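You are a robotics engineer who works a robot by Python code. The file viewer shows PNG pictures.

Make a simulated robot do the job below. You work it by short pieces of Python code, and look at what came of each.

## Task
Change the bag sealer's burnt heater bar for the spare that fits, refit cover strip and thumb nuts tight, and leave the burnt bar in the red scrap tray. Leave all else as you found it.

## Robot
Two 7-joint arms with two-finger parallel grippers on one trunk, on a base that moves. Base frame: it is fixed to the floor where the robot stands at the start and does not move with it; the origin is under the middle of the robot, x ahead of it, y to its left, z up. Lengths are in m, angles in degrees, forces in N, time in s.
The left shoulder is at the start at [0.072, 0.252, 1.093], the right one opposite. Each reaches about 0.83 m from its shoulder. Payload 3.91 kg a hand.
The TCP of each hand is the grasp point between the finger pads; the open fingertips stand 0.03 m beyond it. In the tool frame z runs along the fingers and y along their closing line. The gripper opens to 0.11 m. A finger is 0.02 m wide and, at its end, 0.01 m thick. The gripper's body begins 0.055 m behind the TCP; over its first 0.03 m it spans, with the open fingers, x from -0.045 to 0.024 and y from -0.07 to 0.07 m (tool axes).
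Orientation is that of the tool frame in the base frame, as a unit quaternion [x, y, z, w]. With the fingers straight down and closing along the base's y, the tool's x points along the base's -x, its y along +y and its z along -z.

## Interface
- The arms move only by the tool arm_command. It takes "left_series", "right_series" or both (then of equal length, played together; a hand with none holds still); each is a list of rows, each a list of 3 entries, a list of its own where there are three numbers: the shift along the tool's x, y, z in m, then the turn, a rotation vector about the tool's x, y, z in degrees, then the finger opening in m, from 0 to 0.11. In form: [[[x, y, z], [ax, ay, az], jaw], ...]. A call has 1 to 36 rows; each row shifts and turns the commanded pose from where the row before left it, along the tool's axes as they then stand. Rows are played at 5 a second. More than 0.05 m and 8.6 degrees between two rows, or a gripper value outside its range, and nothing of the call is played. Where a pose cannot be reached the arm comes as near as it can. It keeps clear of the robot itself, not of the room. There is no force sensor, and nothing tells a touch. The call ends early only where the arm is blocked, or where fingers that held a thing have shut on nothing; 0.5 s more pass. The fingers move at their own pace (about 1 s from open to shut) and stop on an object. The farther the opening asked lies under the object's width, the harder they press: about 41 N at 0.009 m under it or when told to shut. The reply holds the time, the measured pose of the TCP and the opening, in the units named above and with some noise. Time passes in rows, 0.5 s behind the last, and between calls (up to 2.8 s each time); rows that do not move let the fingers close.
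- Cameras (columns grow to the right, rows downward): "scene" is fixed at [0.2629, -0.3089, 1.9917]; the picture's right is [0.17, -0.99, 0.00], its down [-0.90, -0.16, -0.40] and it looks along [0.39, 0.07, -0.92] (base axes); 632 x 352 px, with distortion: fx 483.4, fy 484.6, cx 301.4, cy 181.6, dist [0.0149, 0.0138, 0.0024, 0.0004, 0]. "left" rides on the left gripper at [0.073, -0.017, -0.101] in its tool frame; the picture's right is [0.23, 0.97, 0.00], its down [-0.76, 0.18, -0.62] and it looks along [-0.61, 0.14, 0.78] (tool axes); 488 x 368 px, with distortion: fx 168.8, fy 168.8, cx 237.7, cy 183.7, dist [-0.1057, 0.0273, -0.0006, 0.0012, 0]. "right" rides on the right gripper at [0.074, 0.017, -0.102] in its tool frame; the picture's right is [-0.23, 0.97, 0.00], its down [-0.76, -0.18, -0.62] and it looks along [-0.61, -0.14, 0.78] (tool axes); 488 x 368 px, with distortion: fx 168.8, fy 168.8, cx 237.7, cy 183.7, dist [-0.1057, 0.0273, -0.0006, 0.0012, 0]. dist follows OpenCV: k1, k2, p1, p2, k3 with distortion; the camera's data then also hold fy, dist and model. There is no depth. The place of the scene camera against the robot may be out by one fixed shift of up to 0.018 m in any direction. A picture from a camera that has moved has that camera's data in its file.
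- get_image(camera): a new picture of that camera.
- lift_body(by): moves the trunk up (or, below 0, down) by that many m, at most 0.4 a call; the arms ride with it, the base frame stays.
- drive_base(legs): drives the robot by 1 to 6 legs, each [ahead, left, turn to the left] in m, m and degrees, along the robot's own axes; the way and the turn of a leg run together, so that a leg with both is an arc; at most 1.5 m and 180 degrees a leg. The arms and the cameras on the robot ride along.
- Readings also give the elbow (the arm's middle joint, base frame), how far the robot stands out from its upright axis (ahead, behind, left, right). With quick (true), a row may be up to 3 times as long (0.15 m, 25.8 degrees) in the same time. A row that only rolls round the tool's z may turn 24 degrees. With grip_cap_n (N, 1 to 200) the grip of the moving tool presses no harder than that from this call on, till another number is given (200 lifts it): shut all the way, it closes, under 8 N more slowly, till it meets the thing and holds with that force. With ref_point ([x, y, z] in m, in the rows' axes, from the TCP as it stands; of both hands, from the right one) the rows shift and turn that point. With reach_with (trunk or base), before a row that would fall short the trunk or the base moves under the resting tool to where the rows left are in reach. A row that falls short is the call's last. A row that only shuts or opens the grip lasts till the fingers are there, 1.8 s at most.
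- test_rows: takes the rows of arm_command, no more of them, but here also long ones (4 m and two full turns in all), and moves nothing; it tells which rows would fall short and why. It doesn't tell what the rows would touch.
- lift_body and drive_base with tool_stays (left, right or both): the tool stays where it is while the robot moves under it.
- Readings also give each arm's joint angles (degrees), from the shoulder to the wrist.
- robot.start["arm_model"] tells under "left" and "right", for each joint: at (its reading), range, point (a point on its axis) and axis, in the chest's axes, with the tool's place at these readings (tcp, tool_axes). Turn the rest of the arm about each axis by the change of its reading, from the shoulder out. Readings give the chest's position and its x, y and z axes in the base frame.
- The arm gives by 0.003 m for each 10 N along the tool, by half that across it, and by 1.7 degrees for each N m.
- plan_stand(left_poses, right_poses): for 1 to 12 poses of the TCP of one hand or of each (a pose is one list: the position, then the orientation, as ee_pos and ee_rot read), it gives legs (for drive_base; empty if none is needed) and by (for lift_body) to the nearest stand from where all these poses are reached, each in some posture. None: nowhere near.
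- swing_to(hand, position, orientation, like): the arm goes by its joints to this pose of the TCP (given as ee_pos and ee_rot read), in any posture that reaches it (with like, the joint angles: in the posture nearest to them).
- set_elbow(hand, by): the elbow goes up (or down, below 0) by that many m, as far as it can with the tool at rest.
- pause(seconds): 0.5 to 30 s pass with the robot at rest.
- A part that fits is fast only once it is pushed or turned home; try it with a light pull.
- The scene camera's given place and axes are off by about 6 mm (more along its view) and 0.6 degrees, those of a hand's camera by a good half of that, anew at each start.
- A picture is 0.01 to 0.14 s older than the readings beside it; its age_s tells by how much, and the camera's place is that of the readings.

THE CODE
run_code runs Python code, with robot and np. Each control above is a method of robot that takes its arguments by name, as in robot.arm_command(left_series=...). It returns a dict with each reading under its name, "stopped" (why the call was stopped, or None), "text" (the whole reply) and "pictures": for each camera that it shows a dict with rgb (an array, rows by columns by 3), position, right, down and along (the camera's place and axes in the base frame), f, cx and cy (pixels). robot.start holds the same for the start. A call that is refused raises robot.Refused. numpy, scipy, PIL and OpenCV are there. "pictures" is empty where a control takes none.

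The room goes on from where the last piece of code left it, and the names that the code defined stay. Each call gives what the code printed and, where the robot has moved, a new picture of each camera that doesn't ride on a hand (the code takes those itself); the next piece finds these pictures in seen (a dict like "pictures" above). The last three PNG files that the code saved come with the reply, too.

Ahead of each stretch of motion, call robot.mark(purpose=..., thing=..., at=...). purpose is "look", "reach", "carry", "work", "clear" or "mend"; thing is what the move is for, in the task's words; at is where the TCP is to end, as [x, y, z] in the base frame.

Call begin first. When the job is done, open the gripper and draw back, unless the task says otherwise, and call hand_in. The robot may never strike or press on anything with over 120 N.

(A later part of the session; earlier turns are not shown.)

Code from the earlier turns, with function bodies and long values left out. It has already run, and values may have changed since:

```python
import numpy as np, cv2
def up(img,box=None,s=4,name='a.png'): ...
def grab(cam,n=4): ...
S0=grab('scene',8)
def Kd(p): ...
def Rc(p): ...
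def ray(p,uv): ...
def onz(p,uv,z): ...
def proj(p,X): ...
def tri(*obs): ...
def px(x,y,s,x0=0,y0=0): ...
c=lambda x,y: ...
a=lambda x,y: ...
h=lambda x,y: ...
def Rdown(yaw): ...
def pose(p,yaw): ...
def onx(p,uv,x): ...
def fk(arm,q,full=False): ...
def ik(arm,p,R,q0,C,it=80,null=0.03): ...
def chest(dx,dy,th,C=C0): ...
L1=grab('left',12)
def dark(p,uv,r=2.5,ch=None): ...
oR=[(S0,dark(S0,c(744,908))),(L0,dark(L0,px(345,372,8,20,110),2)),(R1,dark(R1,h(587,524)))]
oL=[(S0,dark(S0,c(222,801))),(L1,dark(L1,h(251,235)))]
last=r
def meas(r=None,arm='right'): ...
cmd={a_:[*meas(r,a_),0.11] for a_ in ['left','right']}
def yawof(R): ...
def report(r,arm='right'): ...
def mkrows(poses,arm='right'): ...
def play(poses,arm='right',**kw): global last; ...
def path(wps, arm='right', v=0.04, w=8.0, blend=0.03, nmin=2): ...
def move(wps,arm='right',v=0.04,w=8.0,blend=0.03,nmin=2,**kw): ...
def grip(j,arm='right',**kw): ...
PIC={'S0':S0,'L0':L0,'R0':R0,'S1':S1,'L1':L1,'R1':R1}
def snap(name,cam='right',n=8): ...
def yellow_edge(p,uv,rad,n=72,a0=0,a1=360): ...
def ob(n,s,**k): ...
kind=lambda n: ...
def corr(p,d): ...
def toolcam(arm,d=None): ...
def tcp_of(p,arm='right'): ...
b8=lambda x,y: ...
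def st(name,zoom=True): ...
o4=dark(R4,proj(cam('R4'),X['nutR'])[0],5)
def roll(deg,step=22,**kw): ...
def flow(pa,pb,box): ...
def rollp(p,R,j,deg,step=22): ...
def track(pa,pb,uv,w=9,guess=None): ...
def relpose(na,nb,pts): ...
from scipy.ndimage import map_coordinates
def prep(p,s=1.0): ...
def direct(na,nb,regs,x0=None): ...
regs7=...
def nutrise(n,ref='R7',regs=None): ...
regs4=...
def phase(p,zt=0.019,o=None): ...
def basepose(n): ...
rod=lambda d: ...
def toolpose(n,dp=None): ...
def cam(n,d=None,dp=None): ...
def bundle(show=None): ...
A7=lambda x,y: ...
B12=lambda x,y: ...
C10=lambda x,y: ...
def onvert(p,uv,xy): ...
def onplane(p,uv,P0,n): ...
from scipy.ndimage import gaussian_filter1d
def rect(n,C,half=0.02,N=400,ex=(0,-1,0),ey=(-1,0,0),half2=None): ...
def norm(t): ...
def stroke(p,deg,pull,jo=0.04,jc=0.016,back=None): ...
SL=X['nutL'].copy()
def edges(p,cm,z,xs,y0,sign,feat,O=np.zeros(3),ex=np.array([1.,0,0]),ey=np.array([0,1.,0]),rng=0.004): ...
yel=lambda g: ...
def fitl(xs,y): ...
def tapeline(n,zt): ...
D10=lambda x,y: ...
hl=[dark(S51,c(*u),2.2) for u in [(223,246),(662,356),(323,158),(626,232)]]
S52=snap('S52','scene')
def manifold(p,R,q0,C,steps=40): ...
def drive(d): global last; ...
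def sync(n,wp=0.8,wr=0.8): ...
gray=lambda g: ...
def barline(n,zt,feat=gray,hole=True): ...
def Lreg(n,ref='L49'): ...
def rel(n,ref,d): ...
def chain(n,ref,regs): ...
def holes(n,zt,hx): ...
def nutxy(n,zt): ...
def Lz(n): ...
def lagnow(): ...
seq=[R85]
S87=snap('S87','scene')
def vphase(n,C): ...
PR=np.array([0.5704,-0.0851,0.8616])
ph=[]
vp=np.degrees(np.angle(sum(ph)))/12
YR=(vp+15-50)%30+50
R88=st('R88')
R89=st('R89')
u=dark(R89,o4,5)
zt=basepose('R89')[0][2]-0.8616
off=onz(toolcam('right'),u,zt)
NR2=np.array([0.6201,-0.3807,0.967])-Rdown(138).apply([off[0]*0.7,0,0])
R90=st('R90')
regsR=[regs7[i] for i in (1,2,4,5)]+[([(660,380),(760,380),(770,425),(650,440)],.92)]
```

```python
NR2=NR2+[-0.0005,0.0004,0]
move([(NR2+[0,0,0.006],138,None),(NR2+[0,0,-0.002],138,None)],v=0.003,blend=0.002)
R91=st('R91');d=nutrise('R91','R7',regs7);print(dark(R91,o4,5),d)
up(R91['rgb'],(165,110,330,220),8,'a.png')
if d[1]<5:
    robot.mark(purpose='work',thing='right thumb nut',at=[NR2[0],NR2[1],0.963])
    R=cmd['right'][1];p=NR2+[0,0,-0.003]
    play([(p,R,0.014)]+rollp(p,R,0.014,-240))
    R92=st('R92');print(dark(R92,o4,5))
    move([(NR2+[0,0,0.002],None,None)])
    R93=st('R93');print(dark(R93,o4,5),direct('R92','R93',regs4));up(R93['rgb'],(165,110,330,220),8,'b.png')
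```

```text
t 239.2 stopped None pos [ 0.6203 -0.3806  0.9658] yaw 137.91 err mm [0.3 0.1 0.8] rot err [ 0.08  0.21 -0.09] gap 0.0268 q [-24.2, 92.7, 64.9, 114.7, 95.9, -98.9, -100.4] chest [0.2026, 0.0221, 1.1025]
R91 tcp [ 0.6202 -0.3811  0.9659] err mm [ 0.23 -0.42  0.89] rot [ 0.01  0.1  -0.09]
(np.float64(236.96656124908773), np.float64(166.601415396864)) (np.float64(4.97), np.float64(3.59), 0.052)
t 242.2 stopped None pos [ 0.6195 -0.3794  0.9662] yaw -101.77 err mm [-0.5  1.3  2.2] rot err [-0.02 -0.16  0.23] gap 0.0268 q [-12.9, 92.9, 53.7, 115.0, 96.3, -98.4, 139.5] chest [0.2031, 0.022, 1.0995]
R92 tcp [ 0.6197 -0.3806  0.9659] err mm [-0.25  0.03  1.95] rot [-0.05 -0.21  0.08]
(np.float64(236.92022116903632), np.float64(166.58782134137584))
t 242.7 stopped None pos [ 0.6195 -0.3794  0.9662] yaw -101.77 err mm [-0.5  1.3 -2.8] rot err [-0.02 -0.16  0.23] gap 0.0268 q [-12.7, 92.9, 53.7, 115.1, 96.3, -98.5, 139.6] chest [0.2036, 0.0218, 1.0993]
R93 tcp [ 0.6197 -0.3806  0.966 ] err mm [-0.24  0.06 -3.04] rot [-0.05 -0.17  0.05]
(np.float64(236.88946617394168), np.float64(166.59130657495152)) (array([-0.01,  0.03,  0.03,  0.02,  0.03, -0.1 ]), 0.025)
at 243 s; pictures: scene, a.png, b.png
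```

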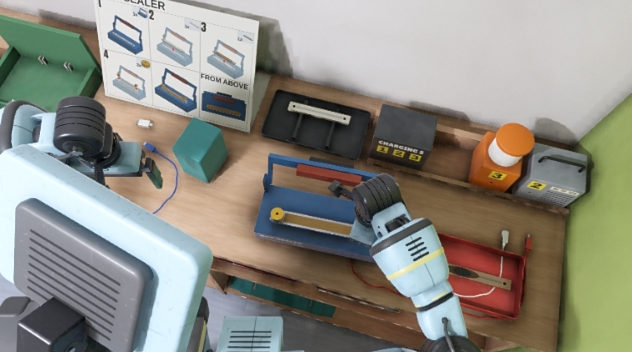

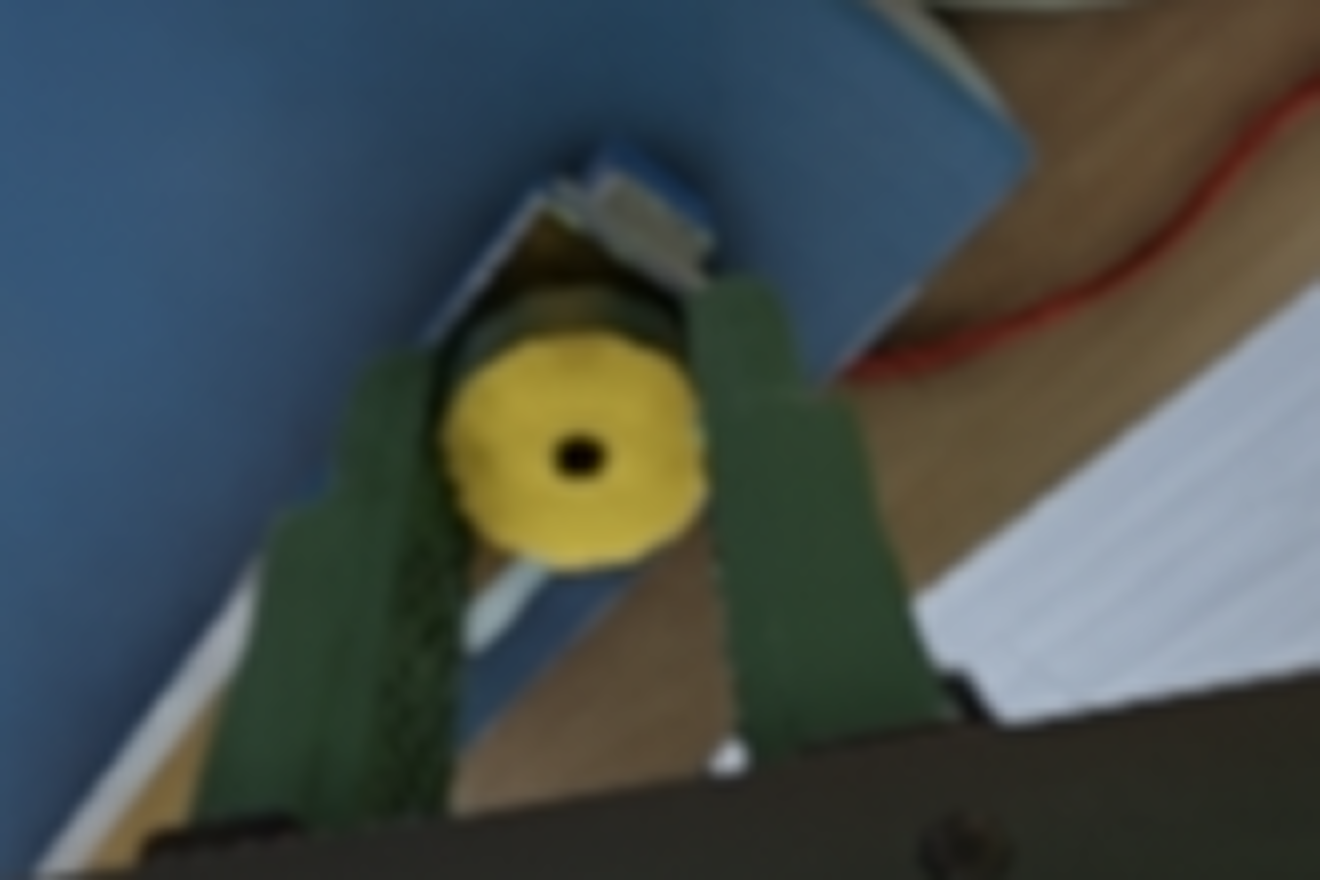

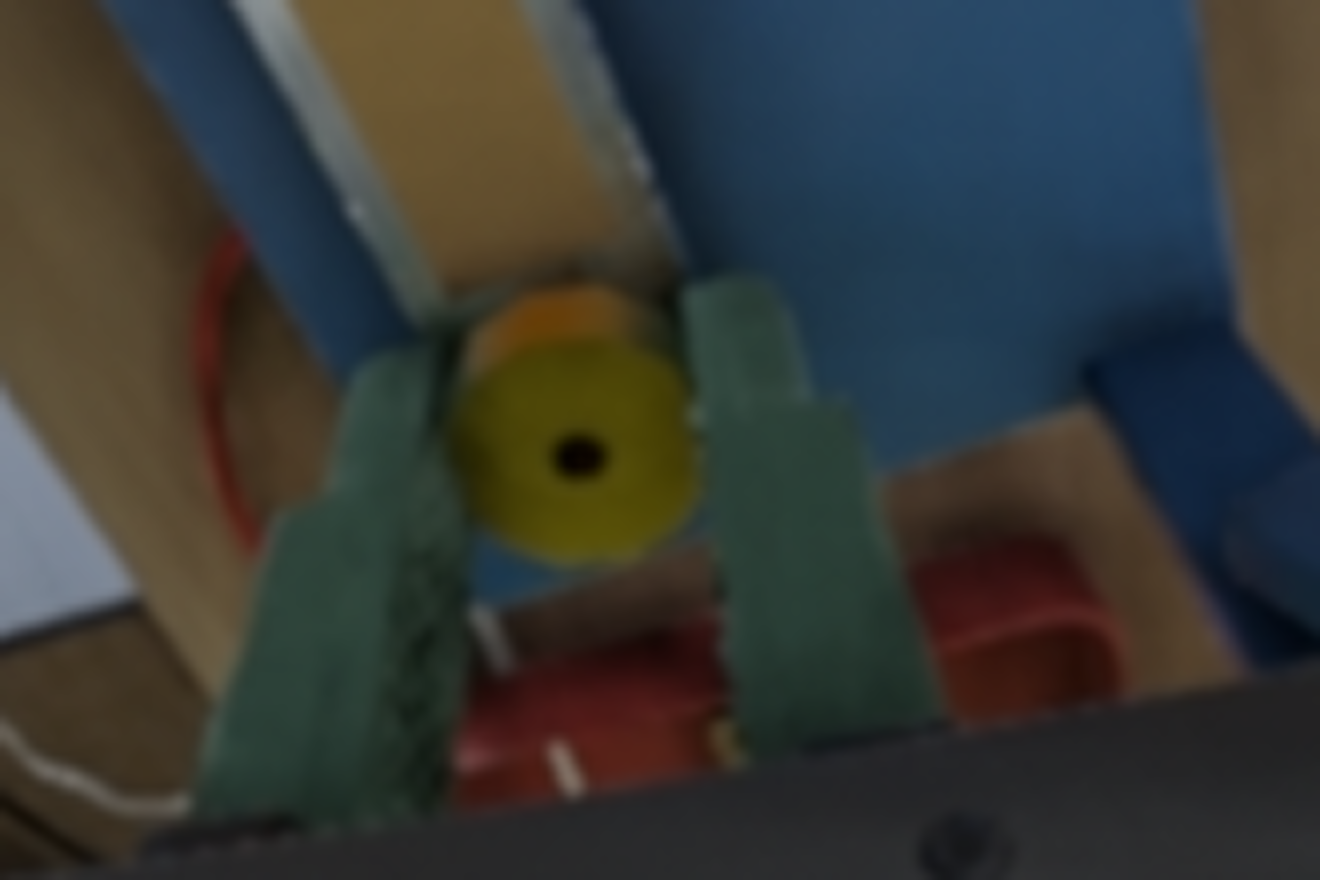

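```python
hp=0;print(nutrise('R92','R5',regs4))
for k in range(5):
    P_=np.array([0.62,-0.3807,0.9655-0.00067*k])
    if k<4: stroke(P_,-240,0)
    else:
        stroke(P_,-180,0,back=240)
        if lagnow()<0.7: roll(-60)
    n=94+k;p=st('R%d'%n)
    if lagnow()>0.7:break
    d=nutrise('R%d'%n,'R92',regs4);print(dark(p,o4,5),d,'lag',lagnow())
    if not -1.3<d[1]-hp<-0.2:break
    hp=d[1]
up(p['rgb'],(165,110,330,220),8,'a.png')
```

```text
(np.float64(5.03), np.float64(2.9), 0.055)
t 249.3 stopped None pos [ 0.6191 -0.3806  0.9656] yaw -102.25 err mm [-0.9  0.1  0.1] rot err [ 0.18  0.14 -0.25] gap 0.0287 q [-3.3, 93.2, 43.7, 114.9, 96.9, -97.7, 139.6] chest [0.2036, 0.0219, 1.0991]
R94 tcp [ 0.6189 -0.3807  0.9643] err mm [-1.14 -0.03 -1.25] rot [ 0.22  0.19 -0.3 ]
(np.float64(236.87716955941258), np.float64(166.57684319833854)) (np.float64(-1.06), np.float64(-0.44), 0.038) lag -0.2511363096615693
t 255.9 stopped None pos [ 0.62   -0.3802  0.9646] yaw -102.25 err mm [ 0.   0.5 -0.2] rot err [ 0.34  0.13 -0.25] gap 0.0288 q [3.4, 93.8, 36.6, 114.8, 97.4, -96.8, 139.5] chest [0.2031, 0.0226, 1.0985]
R95 tcp [ 0.6207 -0.3799  0.9639] err mm [ 0.69  0.82 -0.92] rot [ 0.23  0.15 -0.18]
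(np.float64(236.98208932277652), np.float64(167.42680067645475)) (np.float64(-2.13), np.float64(-1.14), 0.04) lag -0.25113580800671415
t 262.4 stopped None pos [ 0.6208 -0.3802  0.9639] yaw -102.18 err mm [ 0.8  0.5 -0.3] rot err [ 0.23 -0.11 -0.18] gap 0.027 q [8.5, 94.0, 31.2, 115.1, 97.4, -96.4, 139.5] chest [0.2035, 0.0225, 1.098]
R96 tcp [ 0.6205 -0.3808  0.9635] err mm [ 0.46 -0.11 -0.61] rot [ 0.15 -0.13 -0.37]
(np.float64(236.66017280994143), np.float64(166.8210629645211)) (np.float64(-2.09), np.float64(-1.56), 0.055) lag -0.17920493711798738
t 268.9 stopped None pos [ 0.6204 -0.3799  0.9631] yaw -102.09 err mm [ 0.4  0.8 -0.4] rot err [ 0.25  0.06 -0.09] gap 0.0287 q [4.5, 93.7, 35.4, 115.0, 97.2, -96.8, 139.5] chest [0.205, 0.0226, 1.0985]
R97 tcp [ 0.6199 -0.3806  0.9618] err mm [-0.12  0.12 -1.74] rot [ 0.18  0.11 -0.16]
(np.float64(236.77438846684416), np.float64(166.95187394353883)) (np.float64(-4.84), np.float64(-3.32), 0.068) lag -0.09007925219986042
at 269 s; pictures: scene, a.png
```

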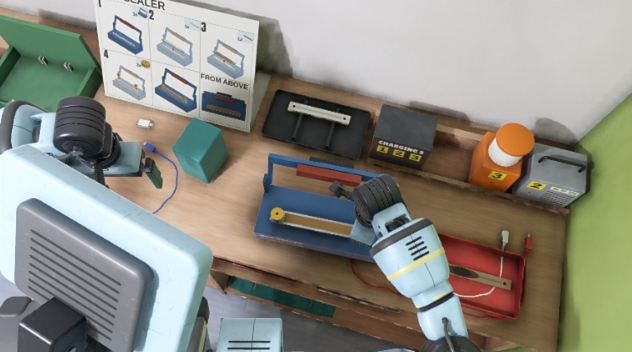

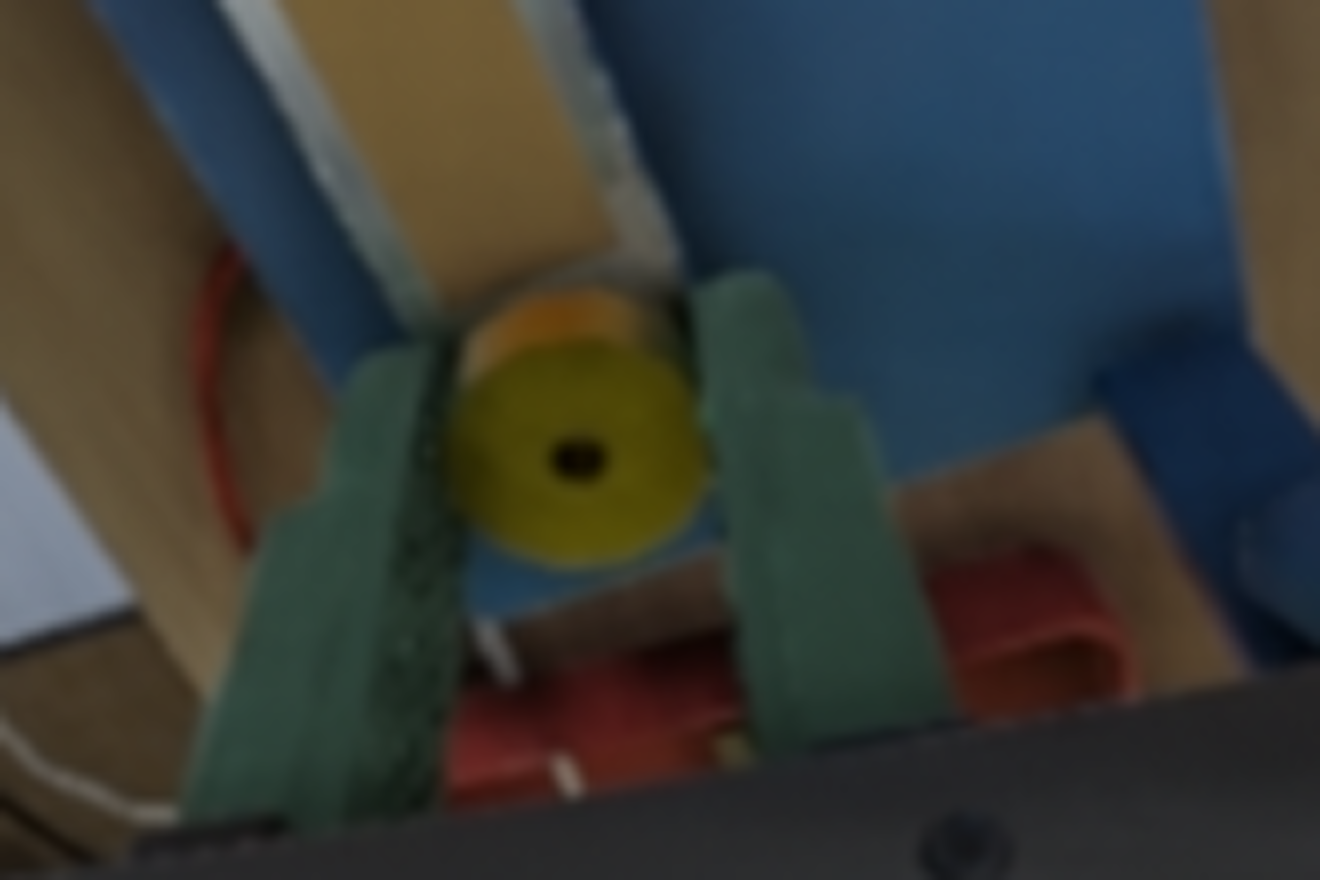

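```python
stroke(np.array([0.62,-0.3807,0.9634]),-180,0,back=240)
if lagnow()<0.7: roll(-60)
R98=st('R98');seq=[]
if lagnow()<0.7:
    p=np.array([0.62,-0.3807,0.9628]);R=cmd['right'][1]
    A=[(p,R,0.016),(p,R,0.04)]+rollp(p,R,0.04,240);play(A+[(p,A[-1][1],0.016)])
    R99=st('R99');print(dark(R99,o4,5),nutrise('R99','R7',regs7));seq=[R99]
    for k in range(5):
        roll(-36,step=14);seq.append(snap('R100_%d'%k,n=4))
        if lagnow()>0.7:break
else: seq=[R98]
up(np.hstack([norm(q['rgb'][138:192,212:262]) for q in seq]),None,6,'a.png')
```

```text
t 275.0 stopped None pos [ 0.6201 -0.3801  0.9635] yaw -41.94 err mm [0.1 0.6 0.1] rot err [0.3  0.13 0.06] gap 0.0287 q [4.5, 93.8, 35.2, 114.9, 97.3, -96.8, 79.3] chest [0.2045, 0.0225, 1.099]
t 276.1 stopped None pos [ 0.6203 -0.3801  0.9633] yaw -102.02 err mm [ 0.3  0.6 -0.1] rot err [ 0.18  0.14 -0.02] gap 0.0287 q [6.6, 94.1, 32.9, 114.9, 97.3, -96.4, 139.3] chest [0.2045, 0.0225, 1.099]
R98 tcp [ 0.6192 -0.3804  0.963 ] err mm [-0.82  0.31 -0.43] rot [ 0.07  0.08 -0.12]
t 280.0 stopped None pos [ 0.6213 -0.3815  0.9623] yaw 138.06 err mm [ 1.3 -0.8 -0.5] rot err [-0.09  0.4   0.06] gap 0.0269 q [4.8, 94.3, 34.6, 114.7, 97.3, -96.6, -100.9] chest [0.2047, 0.0223, 1.099]
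R99 tcp [ 0.6197 -0.3799  0.9617] err mm [-0.31  0.83 -1.14] rot [-0.22  0.39  0.02]
(np.float64(237.17870080540214), np.float64(167.027679105265)) (np.float64(1.06), np.float64(-0.25), 0.044)
t 281.2 stopped None pos [ 0.62   -0.3815  0.963 ] yaw 102.91 err mm [ 0.  -0.8  0.2] rot err [-0.09  0.07  0.91] gap 0.0269 q [6.1, 94.0, 33.4, 115.0, 97.1, -96.6, -65.6] chest [0.2047, 0.0224, 1.099]
at 281 s; pictures: scene, a.png
```

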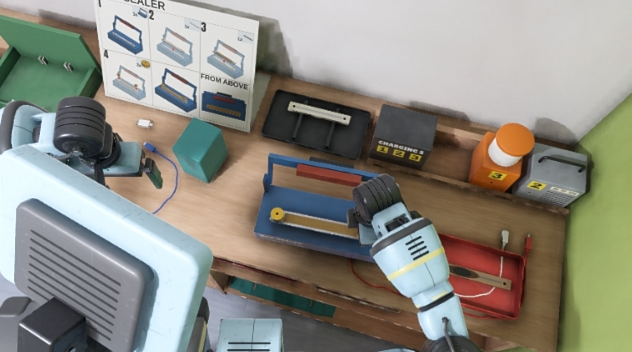

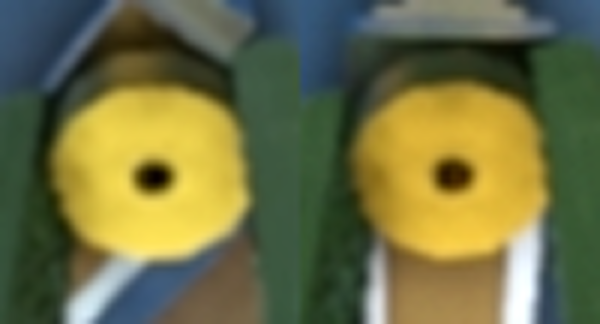

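```python
for k in range(3):
    l=lagnow();roll(-16 if k==0 else -8,step=6);seq.append(st('R101_%d'%k));print(dark(seq[-1],o4,5))
    if lagnow()<l+0.2 or lagnow()>2 or last['right_finger_gap']>0.0279:break
up(np.hstack([norm(q['rgb'][138:192,212:262]) for q in seq]),None,7,'a.png')
```

```text
t 282.2 stopped None pos [ 0.6199 -0.3811  0.963 ] yaw 87.24 err mm [-0.1 -0.4  0.2] rot err [-0.07  0.25  1.25] gap 0.0276 q [6.5, 94.4, 32.7, 114.8, 97.4, -96.4, -49.9] chest [0.2045, 0.0223, 1.099]
R101_0 tcp [ 0.6208 -0.3807  0.9621] err mm [ 0.75 -0.04 -0.66] rot [-0.06  0.25  1.2 ]
(np.float64(236.987227992385), np.float64(166.339976383835))
t 283.1 stopped None pos [ 0.6198 -0.3814  0.9631] yaw 79.13 err mm [-0.2 -0.7  0.3] rot err [0.02 0.16 1.13] gap 0.0289 q [6.9, 94.2, 32.5, 114.9, 97.4, -96.4, -41.8] chest [0.2045, 0.0222, 1.099]
R101_1 tcp [ 0.6194 -0.3812  0.9629] err mm [-0.56 -0.55  0.07] rot [0.18 0.27 1.  ]
(np.float64(236.9493834473103), np.float64(166.4530719939691))
at 283 s; pictures: scene, a.png
```

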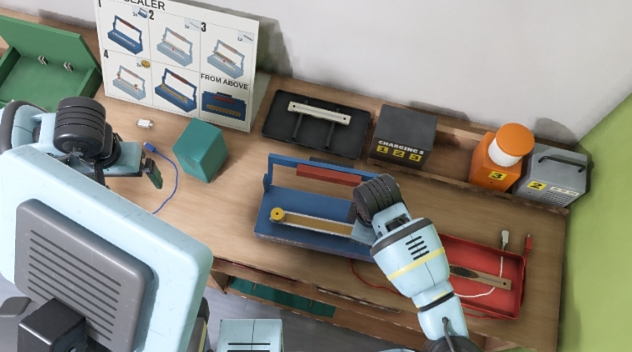

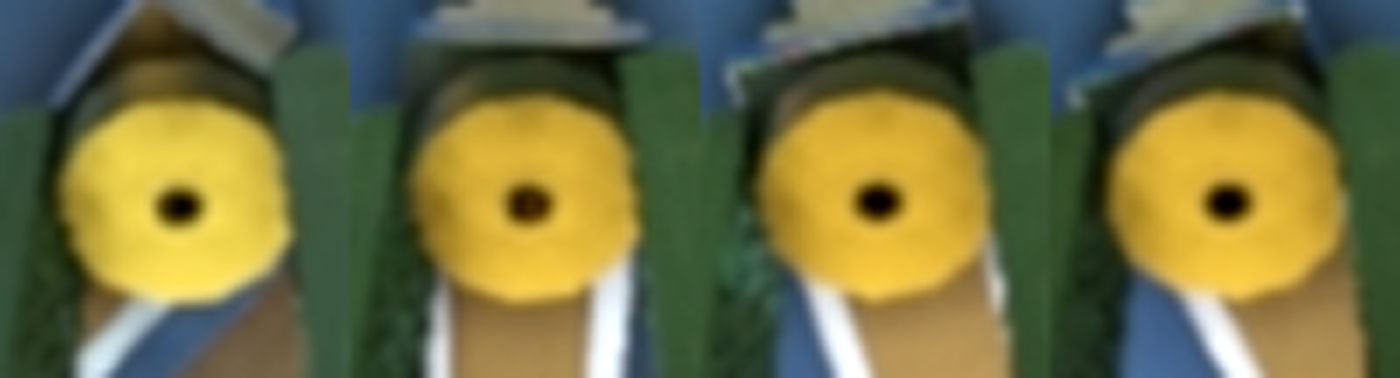

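```python
robot.mark(purpose='clear',thing='right thumb nut',at=[0.47,-0.42,1.02])
grip(0.046)
A=path([([0.62,-0.3807,1.01],78,0.046),([0.47,-0.42,1.02],45,0.09)],v=0.035,blend=0.02)
t=robot.test_rows(right_series=mkrows(A))['text'];print(t);assert t.startswith('every')
play(A)
RE=st('RE');SE=snap('SE','scene');LE=snap('LE','left')
print('left nut',Lz('LE'),np.array(dark(SE,oL[0][1]))-oL[0][1],'right nut',np.array(dark(SE,oR[0][1]))-oR[0][1],'short spare',np.array(dark(SE,hl[2],2.2))-hl[2],np.array(dark(SE,hl[3],2.2))-hl[3])
up(np.vstack([S0['rgb'][70:330,140:600],SE['rgb'][70:330,140:600]]),None,2.8,'a.png');up(RE['rgb'],None,3,'b.png');up(np.vstack([L1['rgb'][45:105,20:130],LE['rgb'][45:105,20:130]]),None,9,'c.png')
```

```text
t 283.6 stopped None pos [ 0.621  -0.3807  0.9625] yaw 78.07 err mm [ 1.   0.  -0.3] rot err [0.02 0.16 0.07] gap 0.0457 q [6.9, 94.3, 32.5, 114.7, 97.5, -96.4, -40.9] chest [0.2048, 0.0224, 1.099]
every row is in reach
t 286.1 stopped None pos [ 0.4699 -0.4211  1.0213] yaw 45.03 err mm [-0.1 -1.1  1.3] rot err [ 0.19 -0.17  0.03] gap 0.0899 q [-44.2, 68.8, 105.9, 133.2, 107.4, -115.2, -9.8] chest [0.2049, 0.0224, 1.0982]
RE tcp [ 0.47   -0.4204  1.02  ] err mm [-0.04 -0.37 -0.02] rot [ 0.02 -0.24 -0.15]
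left nut [-0.0922 -0.047  -0.2395] [0.1036 0.1   ] right nut [-0.0676  0.1872] short spare [-0.0108 -0.0007] [0.0202 0.008 ]
at 286 s; pictures: scene, a.png, b.png, c.png
```

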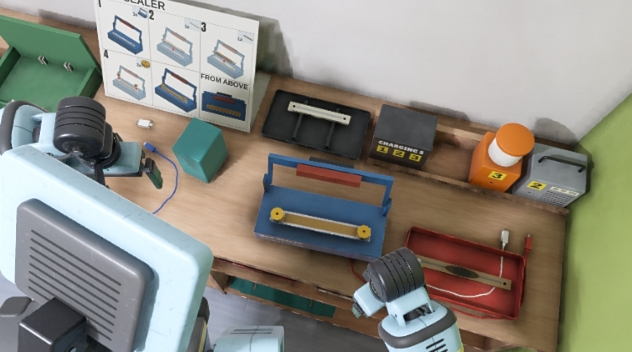

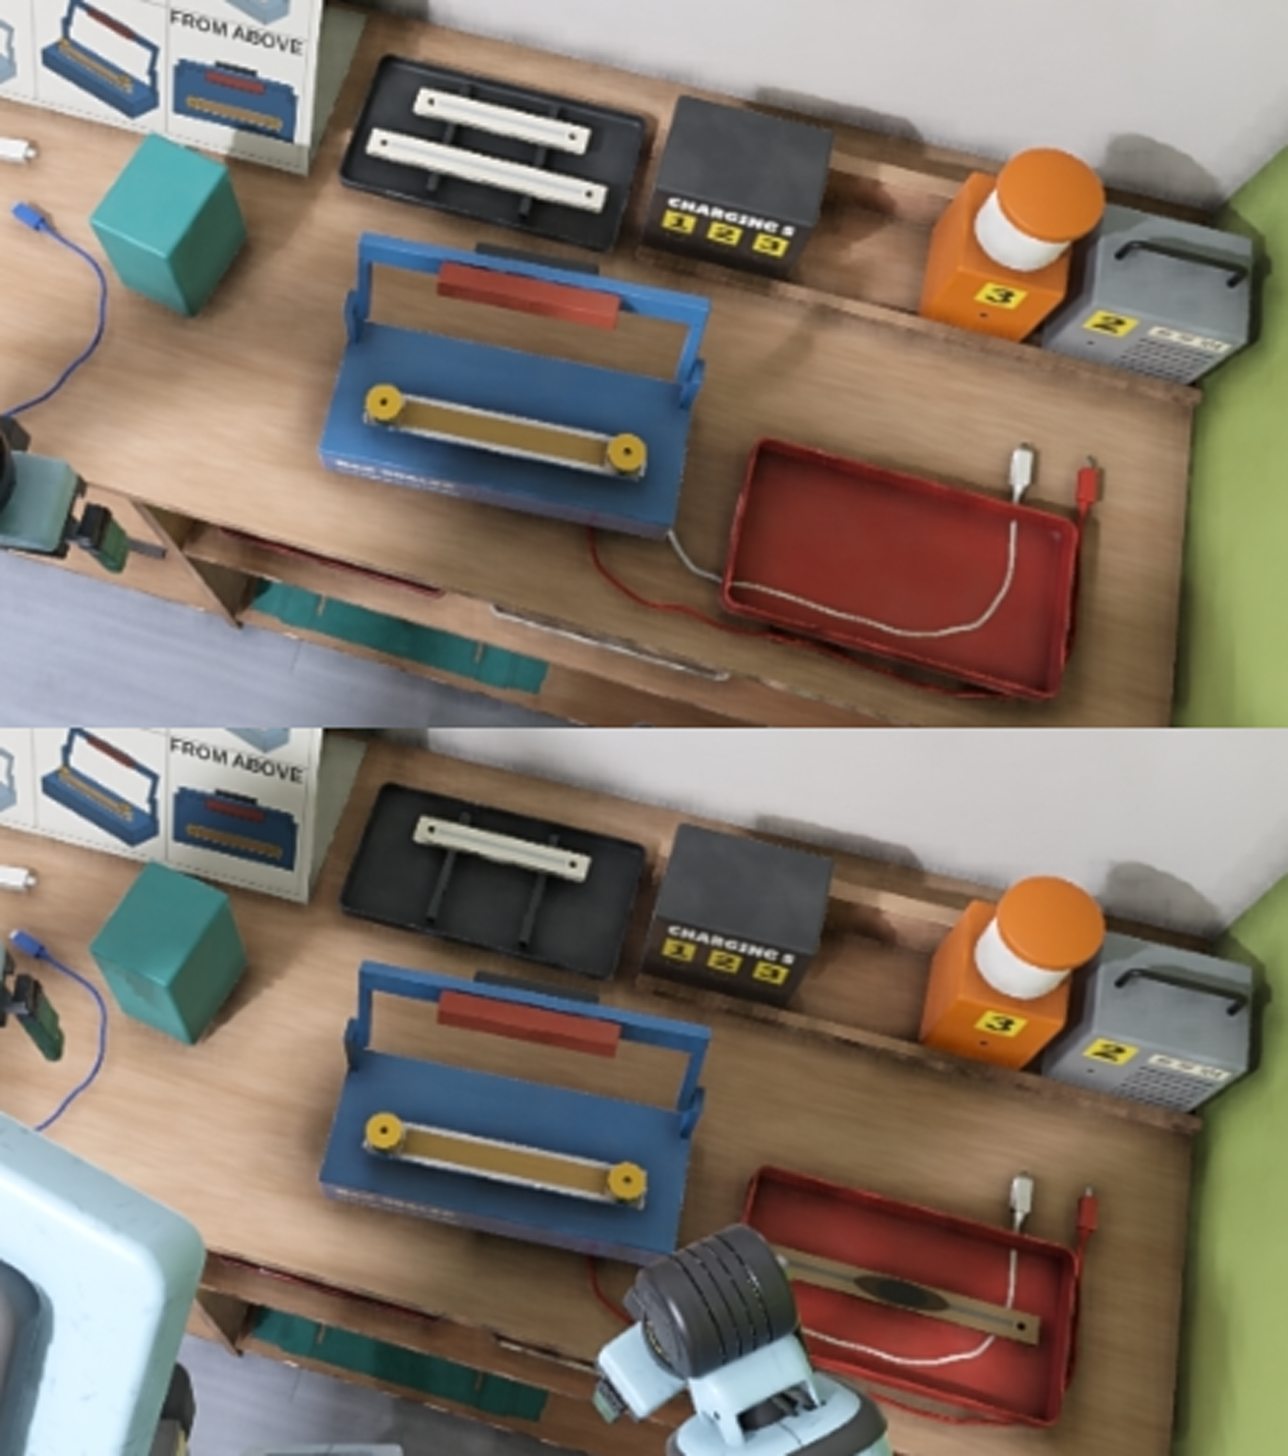

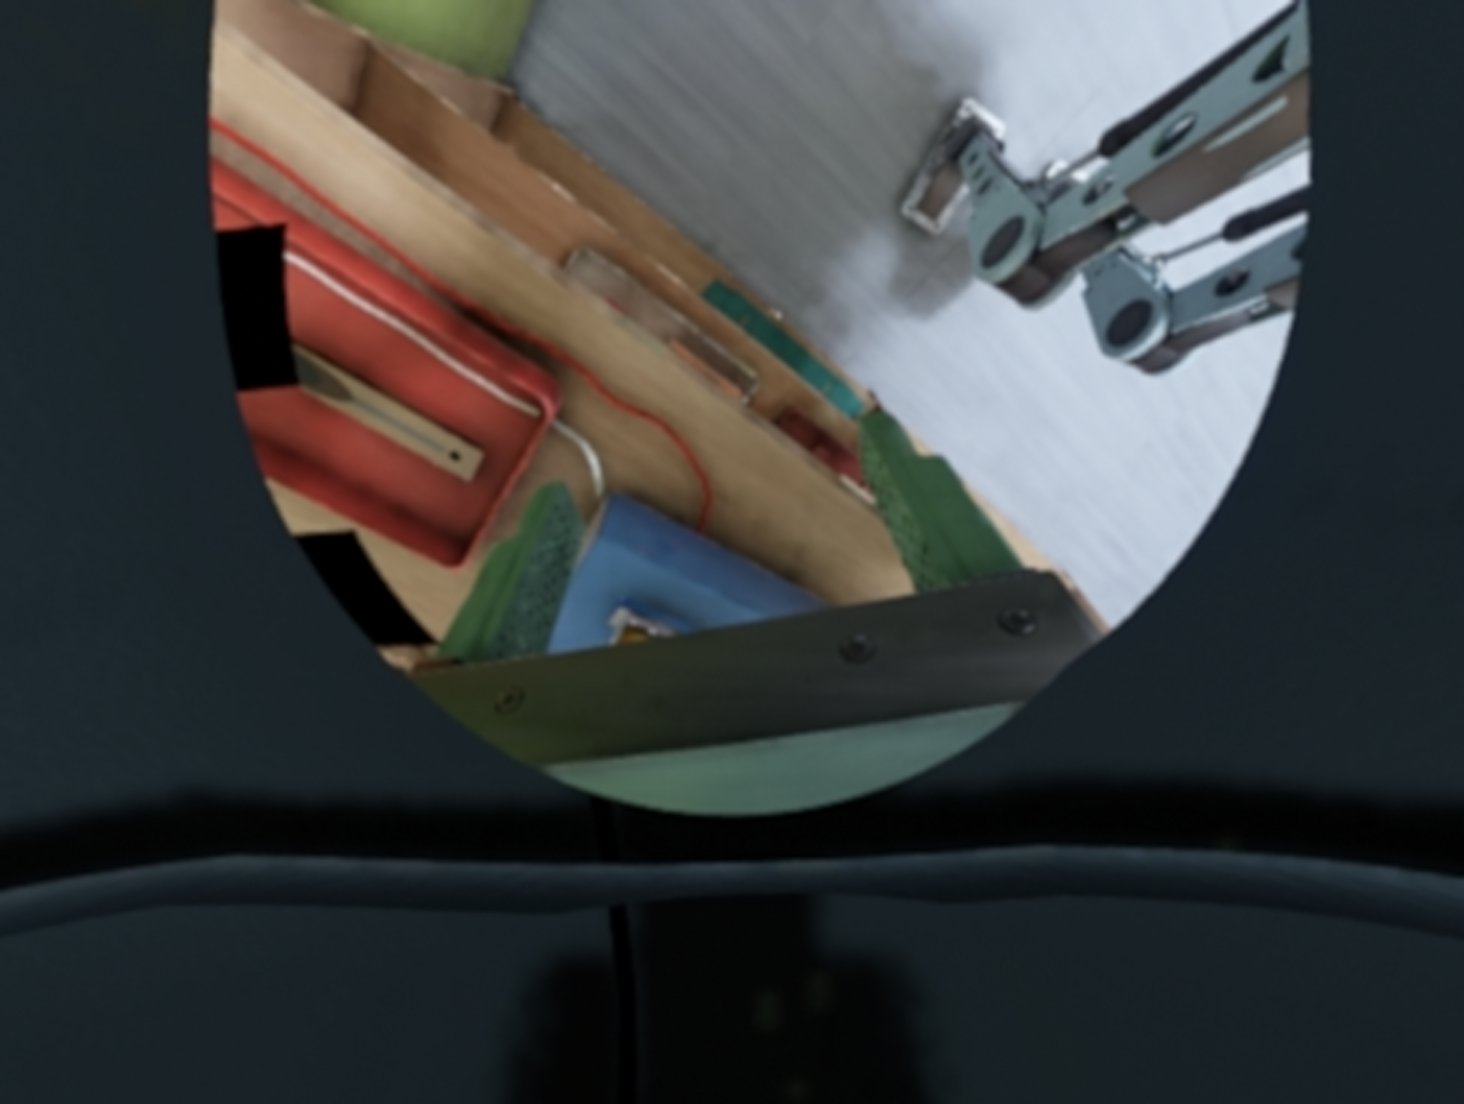

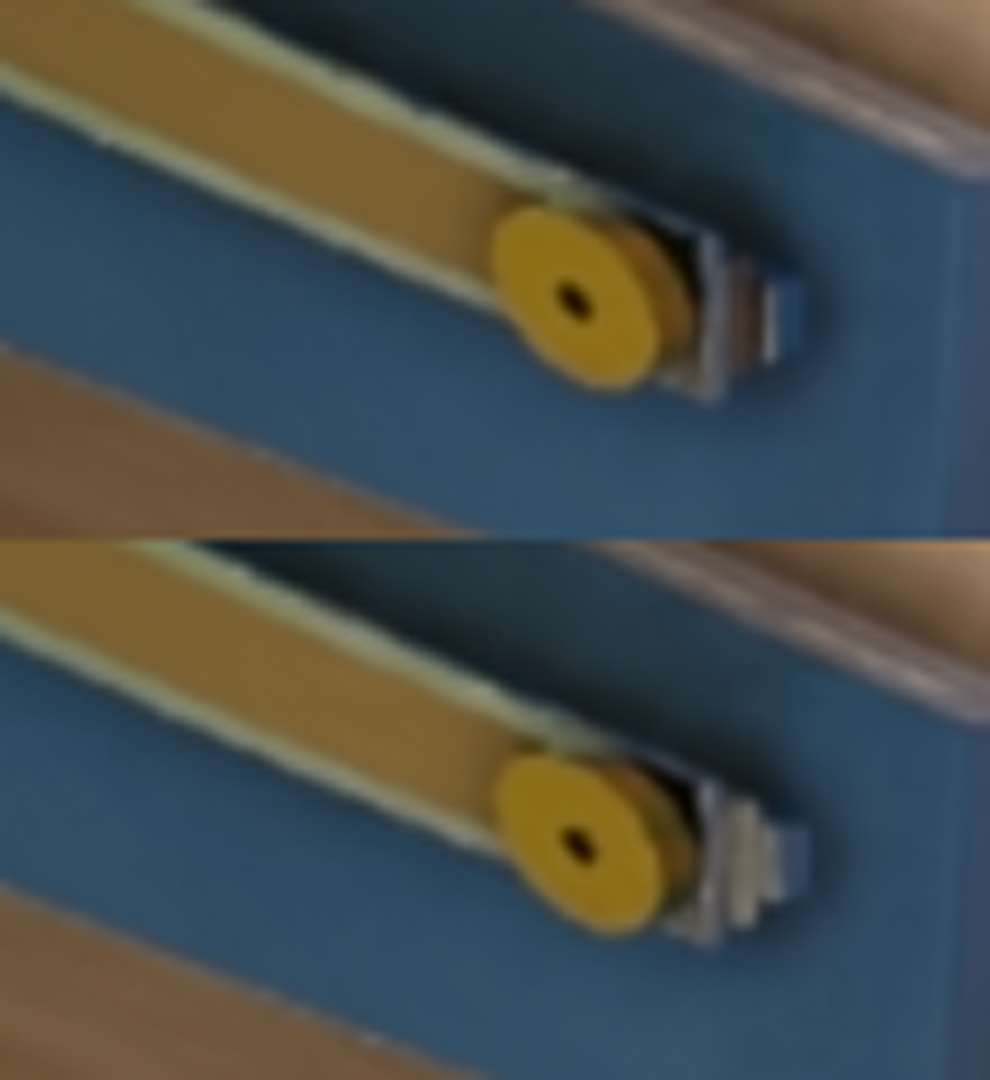

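```python
robot.mark(purpose='mend',thing='right hand, clear of the forearm',at=[0.47,-0.42,0.955])
A=path([([0.47,-0.42,0.955],45,0.09)],v=0.025)
t=robot.test_rows(right_series=mkrows(A))['text'];print(t);assert t.startswith('every')
play(A);RF=st('RF');up(RF['rgb'],None,3,'b.png')
```

```text
every row is in reach
t 287.5 stopped None pos [ 0.4694 -0.4223  0.9562] yaw 45.03 err mm [-0.6 -2.3  1.2] rot err [0.   0.   0.03] gap 0.0899 q [-46.3, 63.9, 94.0, 137.0, 97.8, -104.9, -13.4] chest [0.2049, 0.0224, 1.0982]
RF tcp [ 0.4715 -0.4196  0.9557] err mm [1.48 0.44 0.72] rot [ 0.07  0.02 -0.13]
at 288 s; pictures: scene, b.png
```

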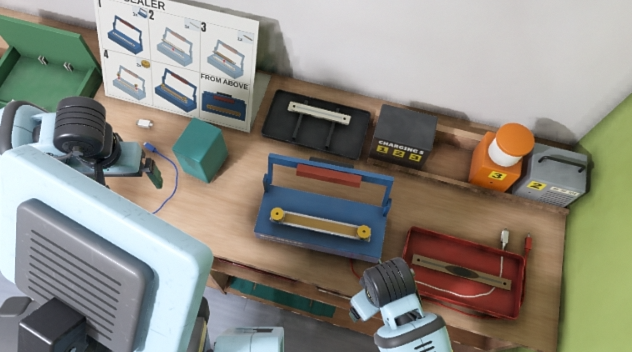

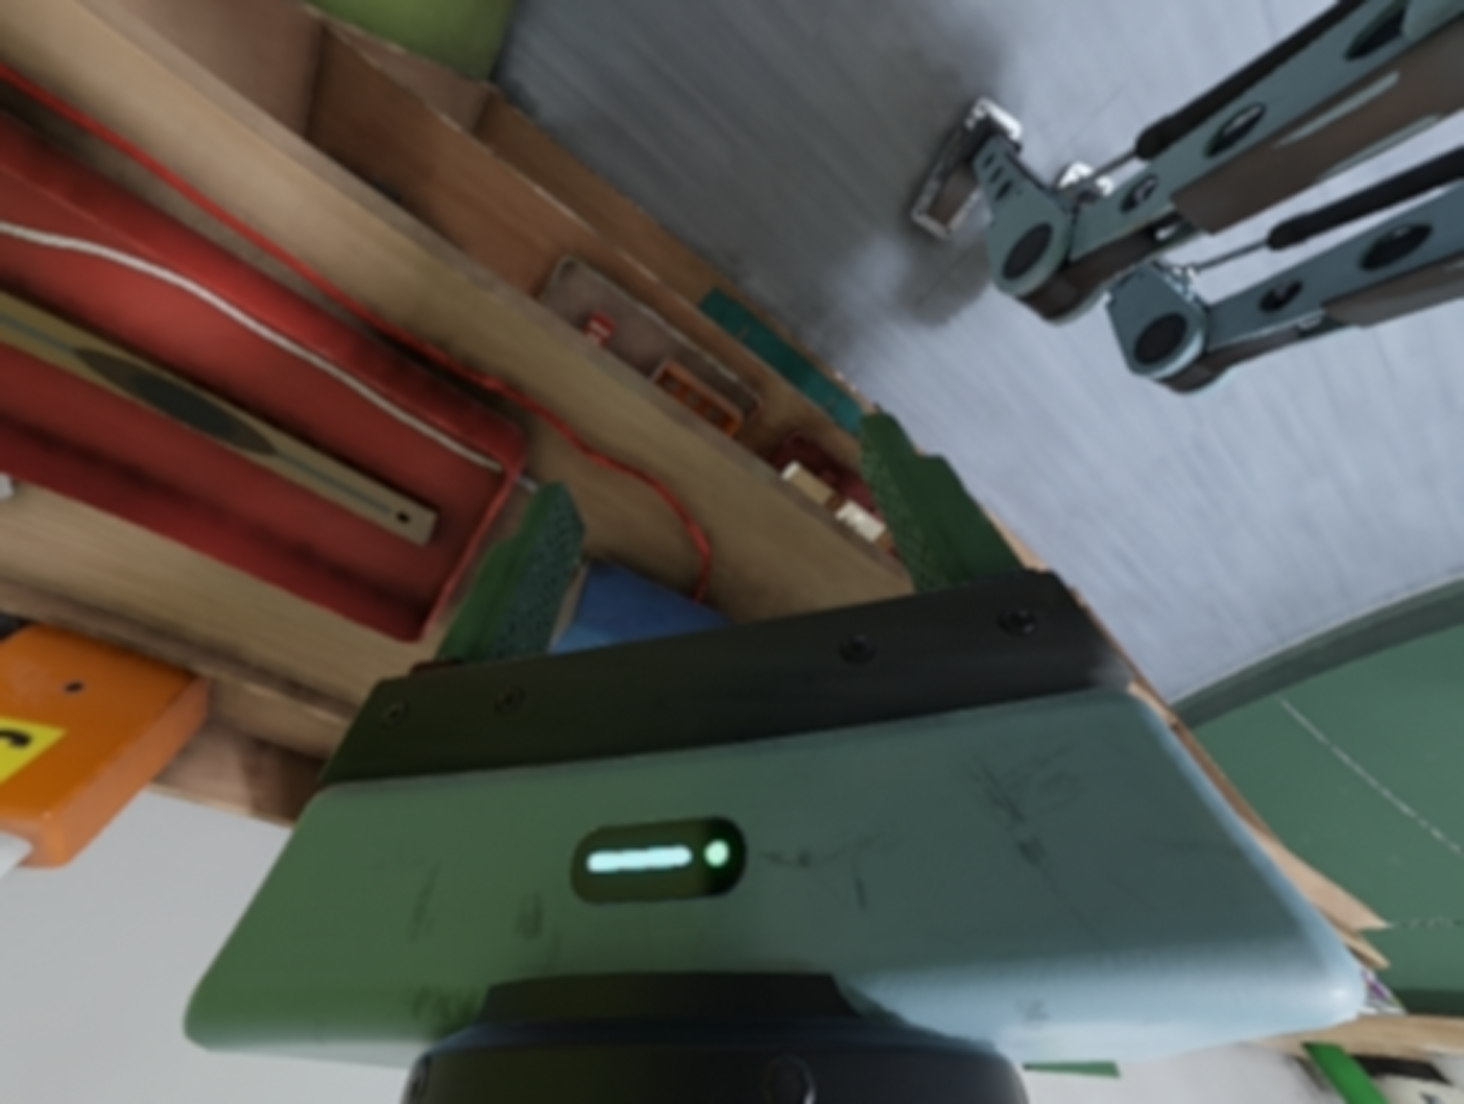

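Request:
hand_in()

```text
Handed in.
```

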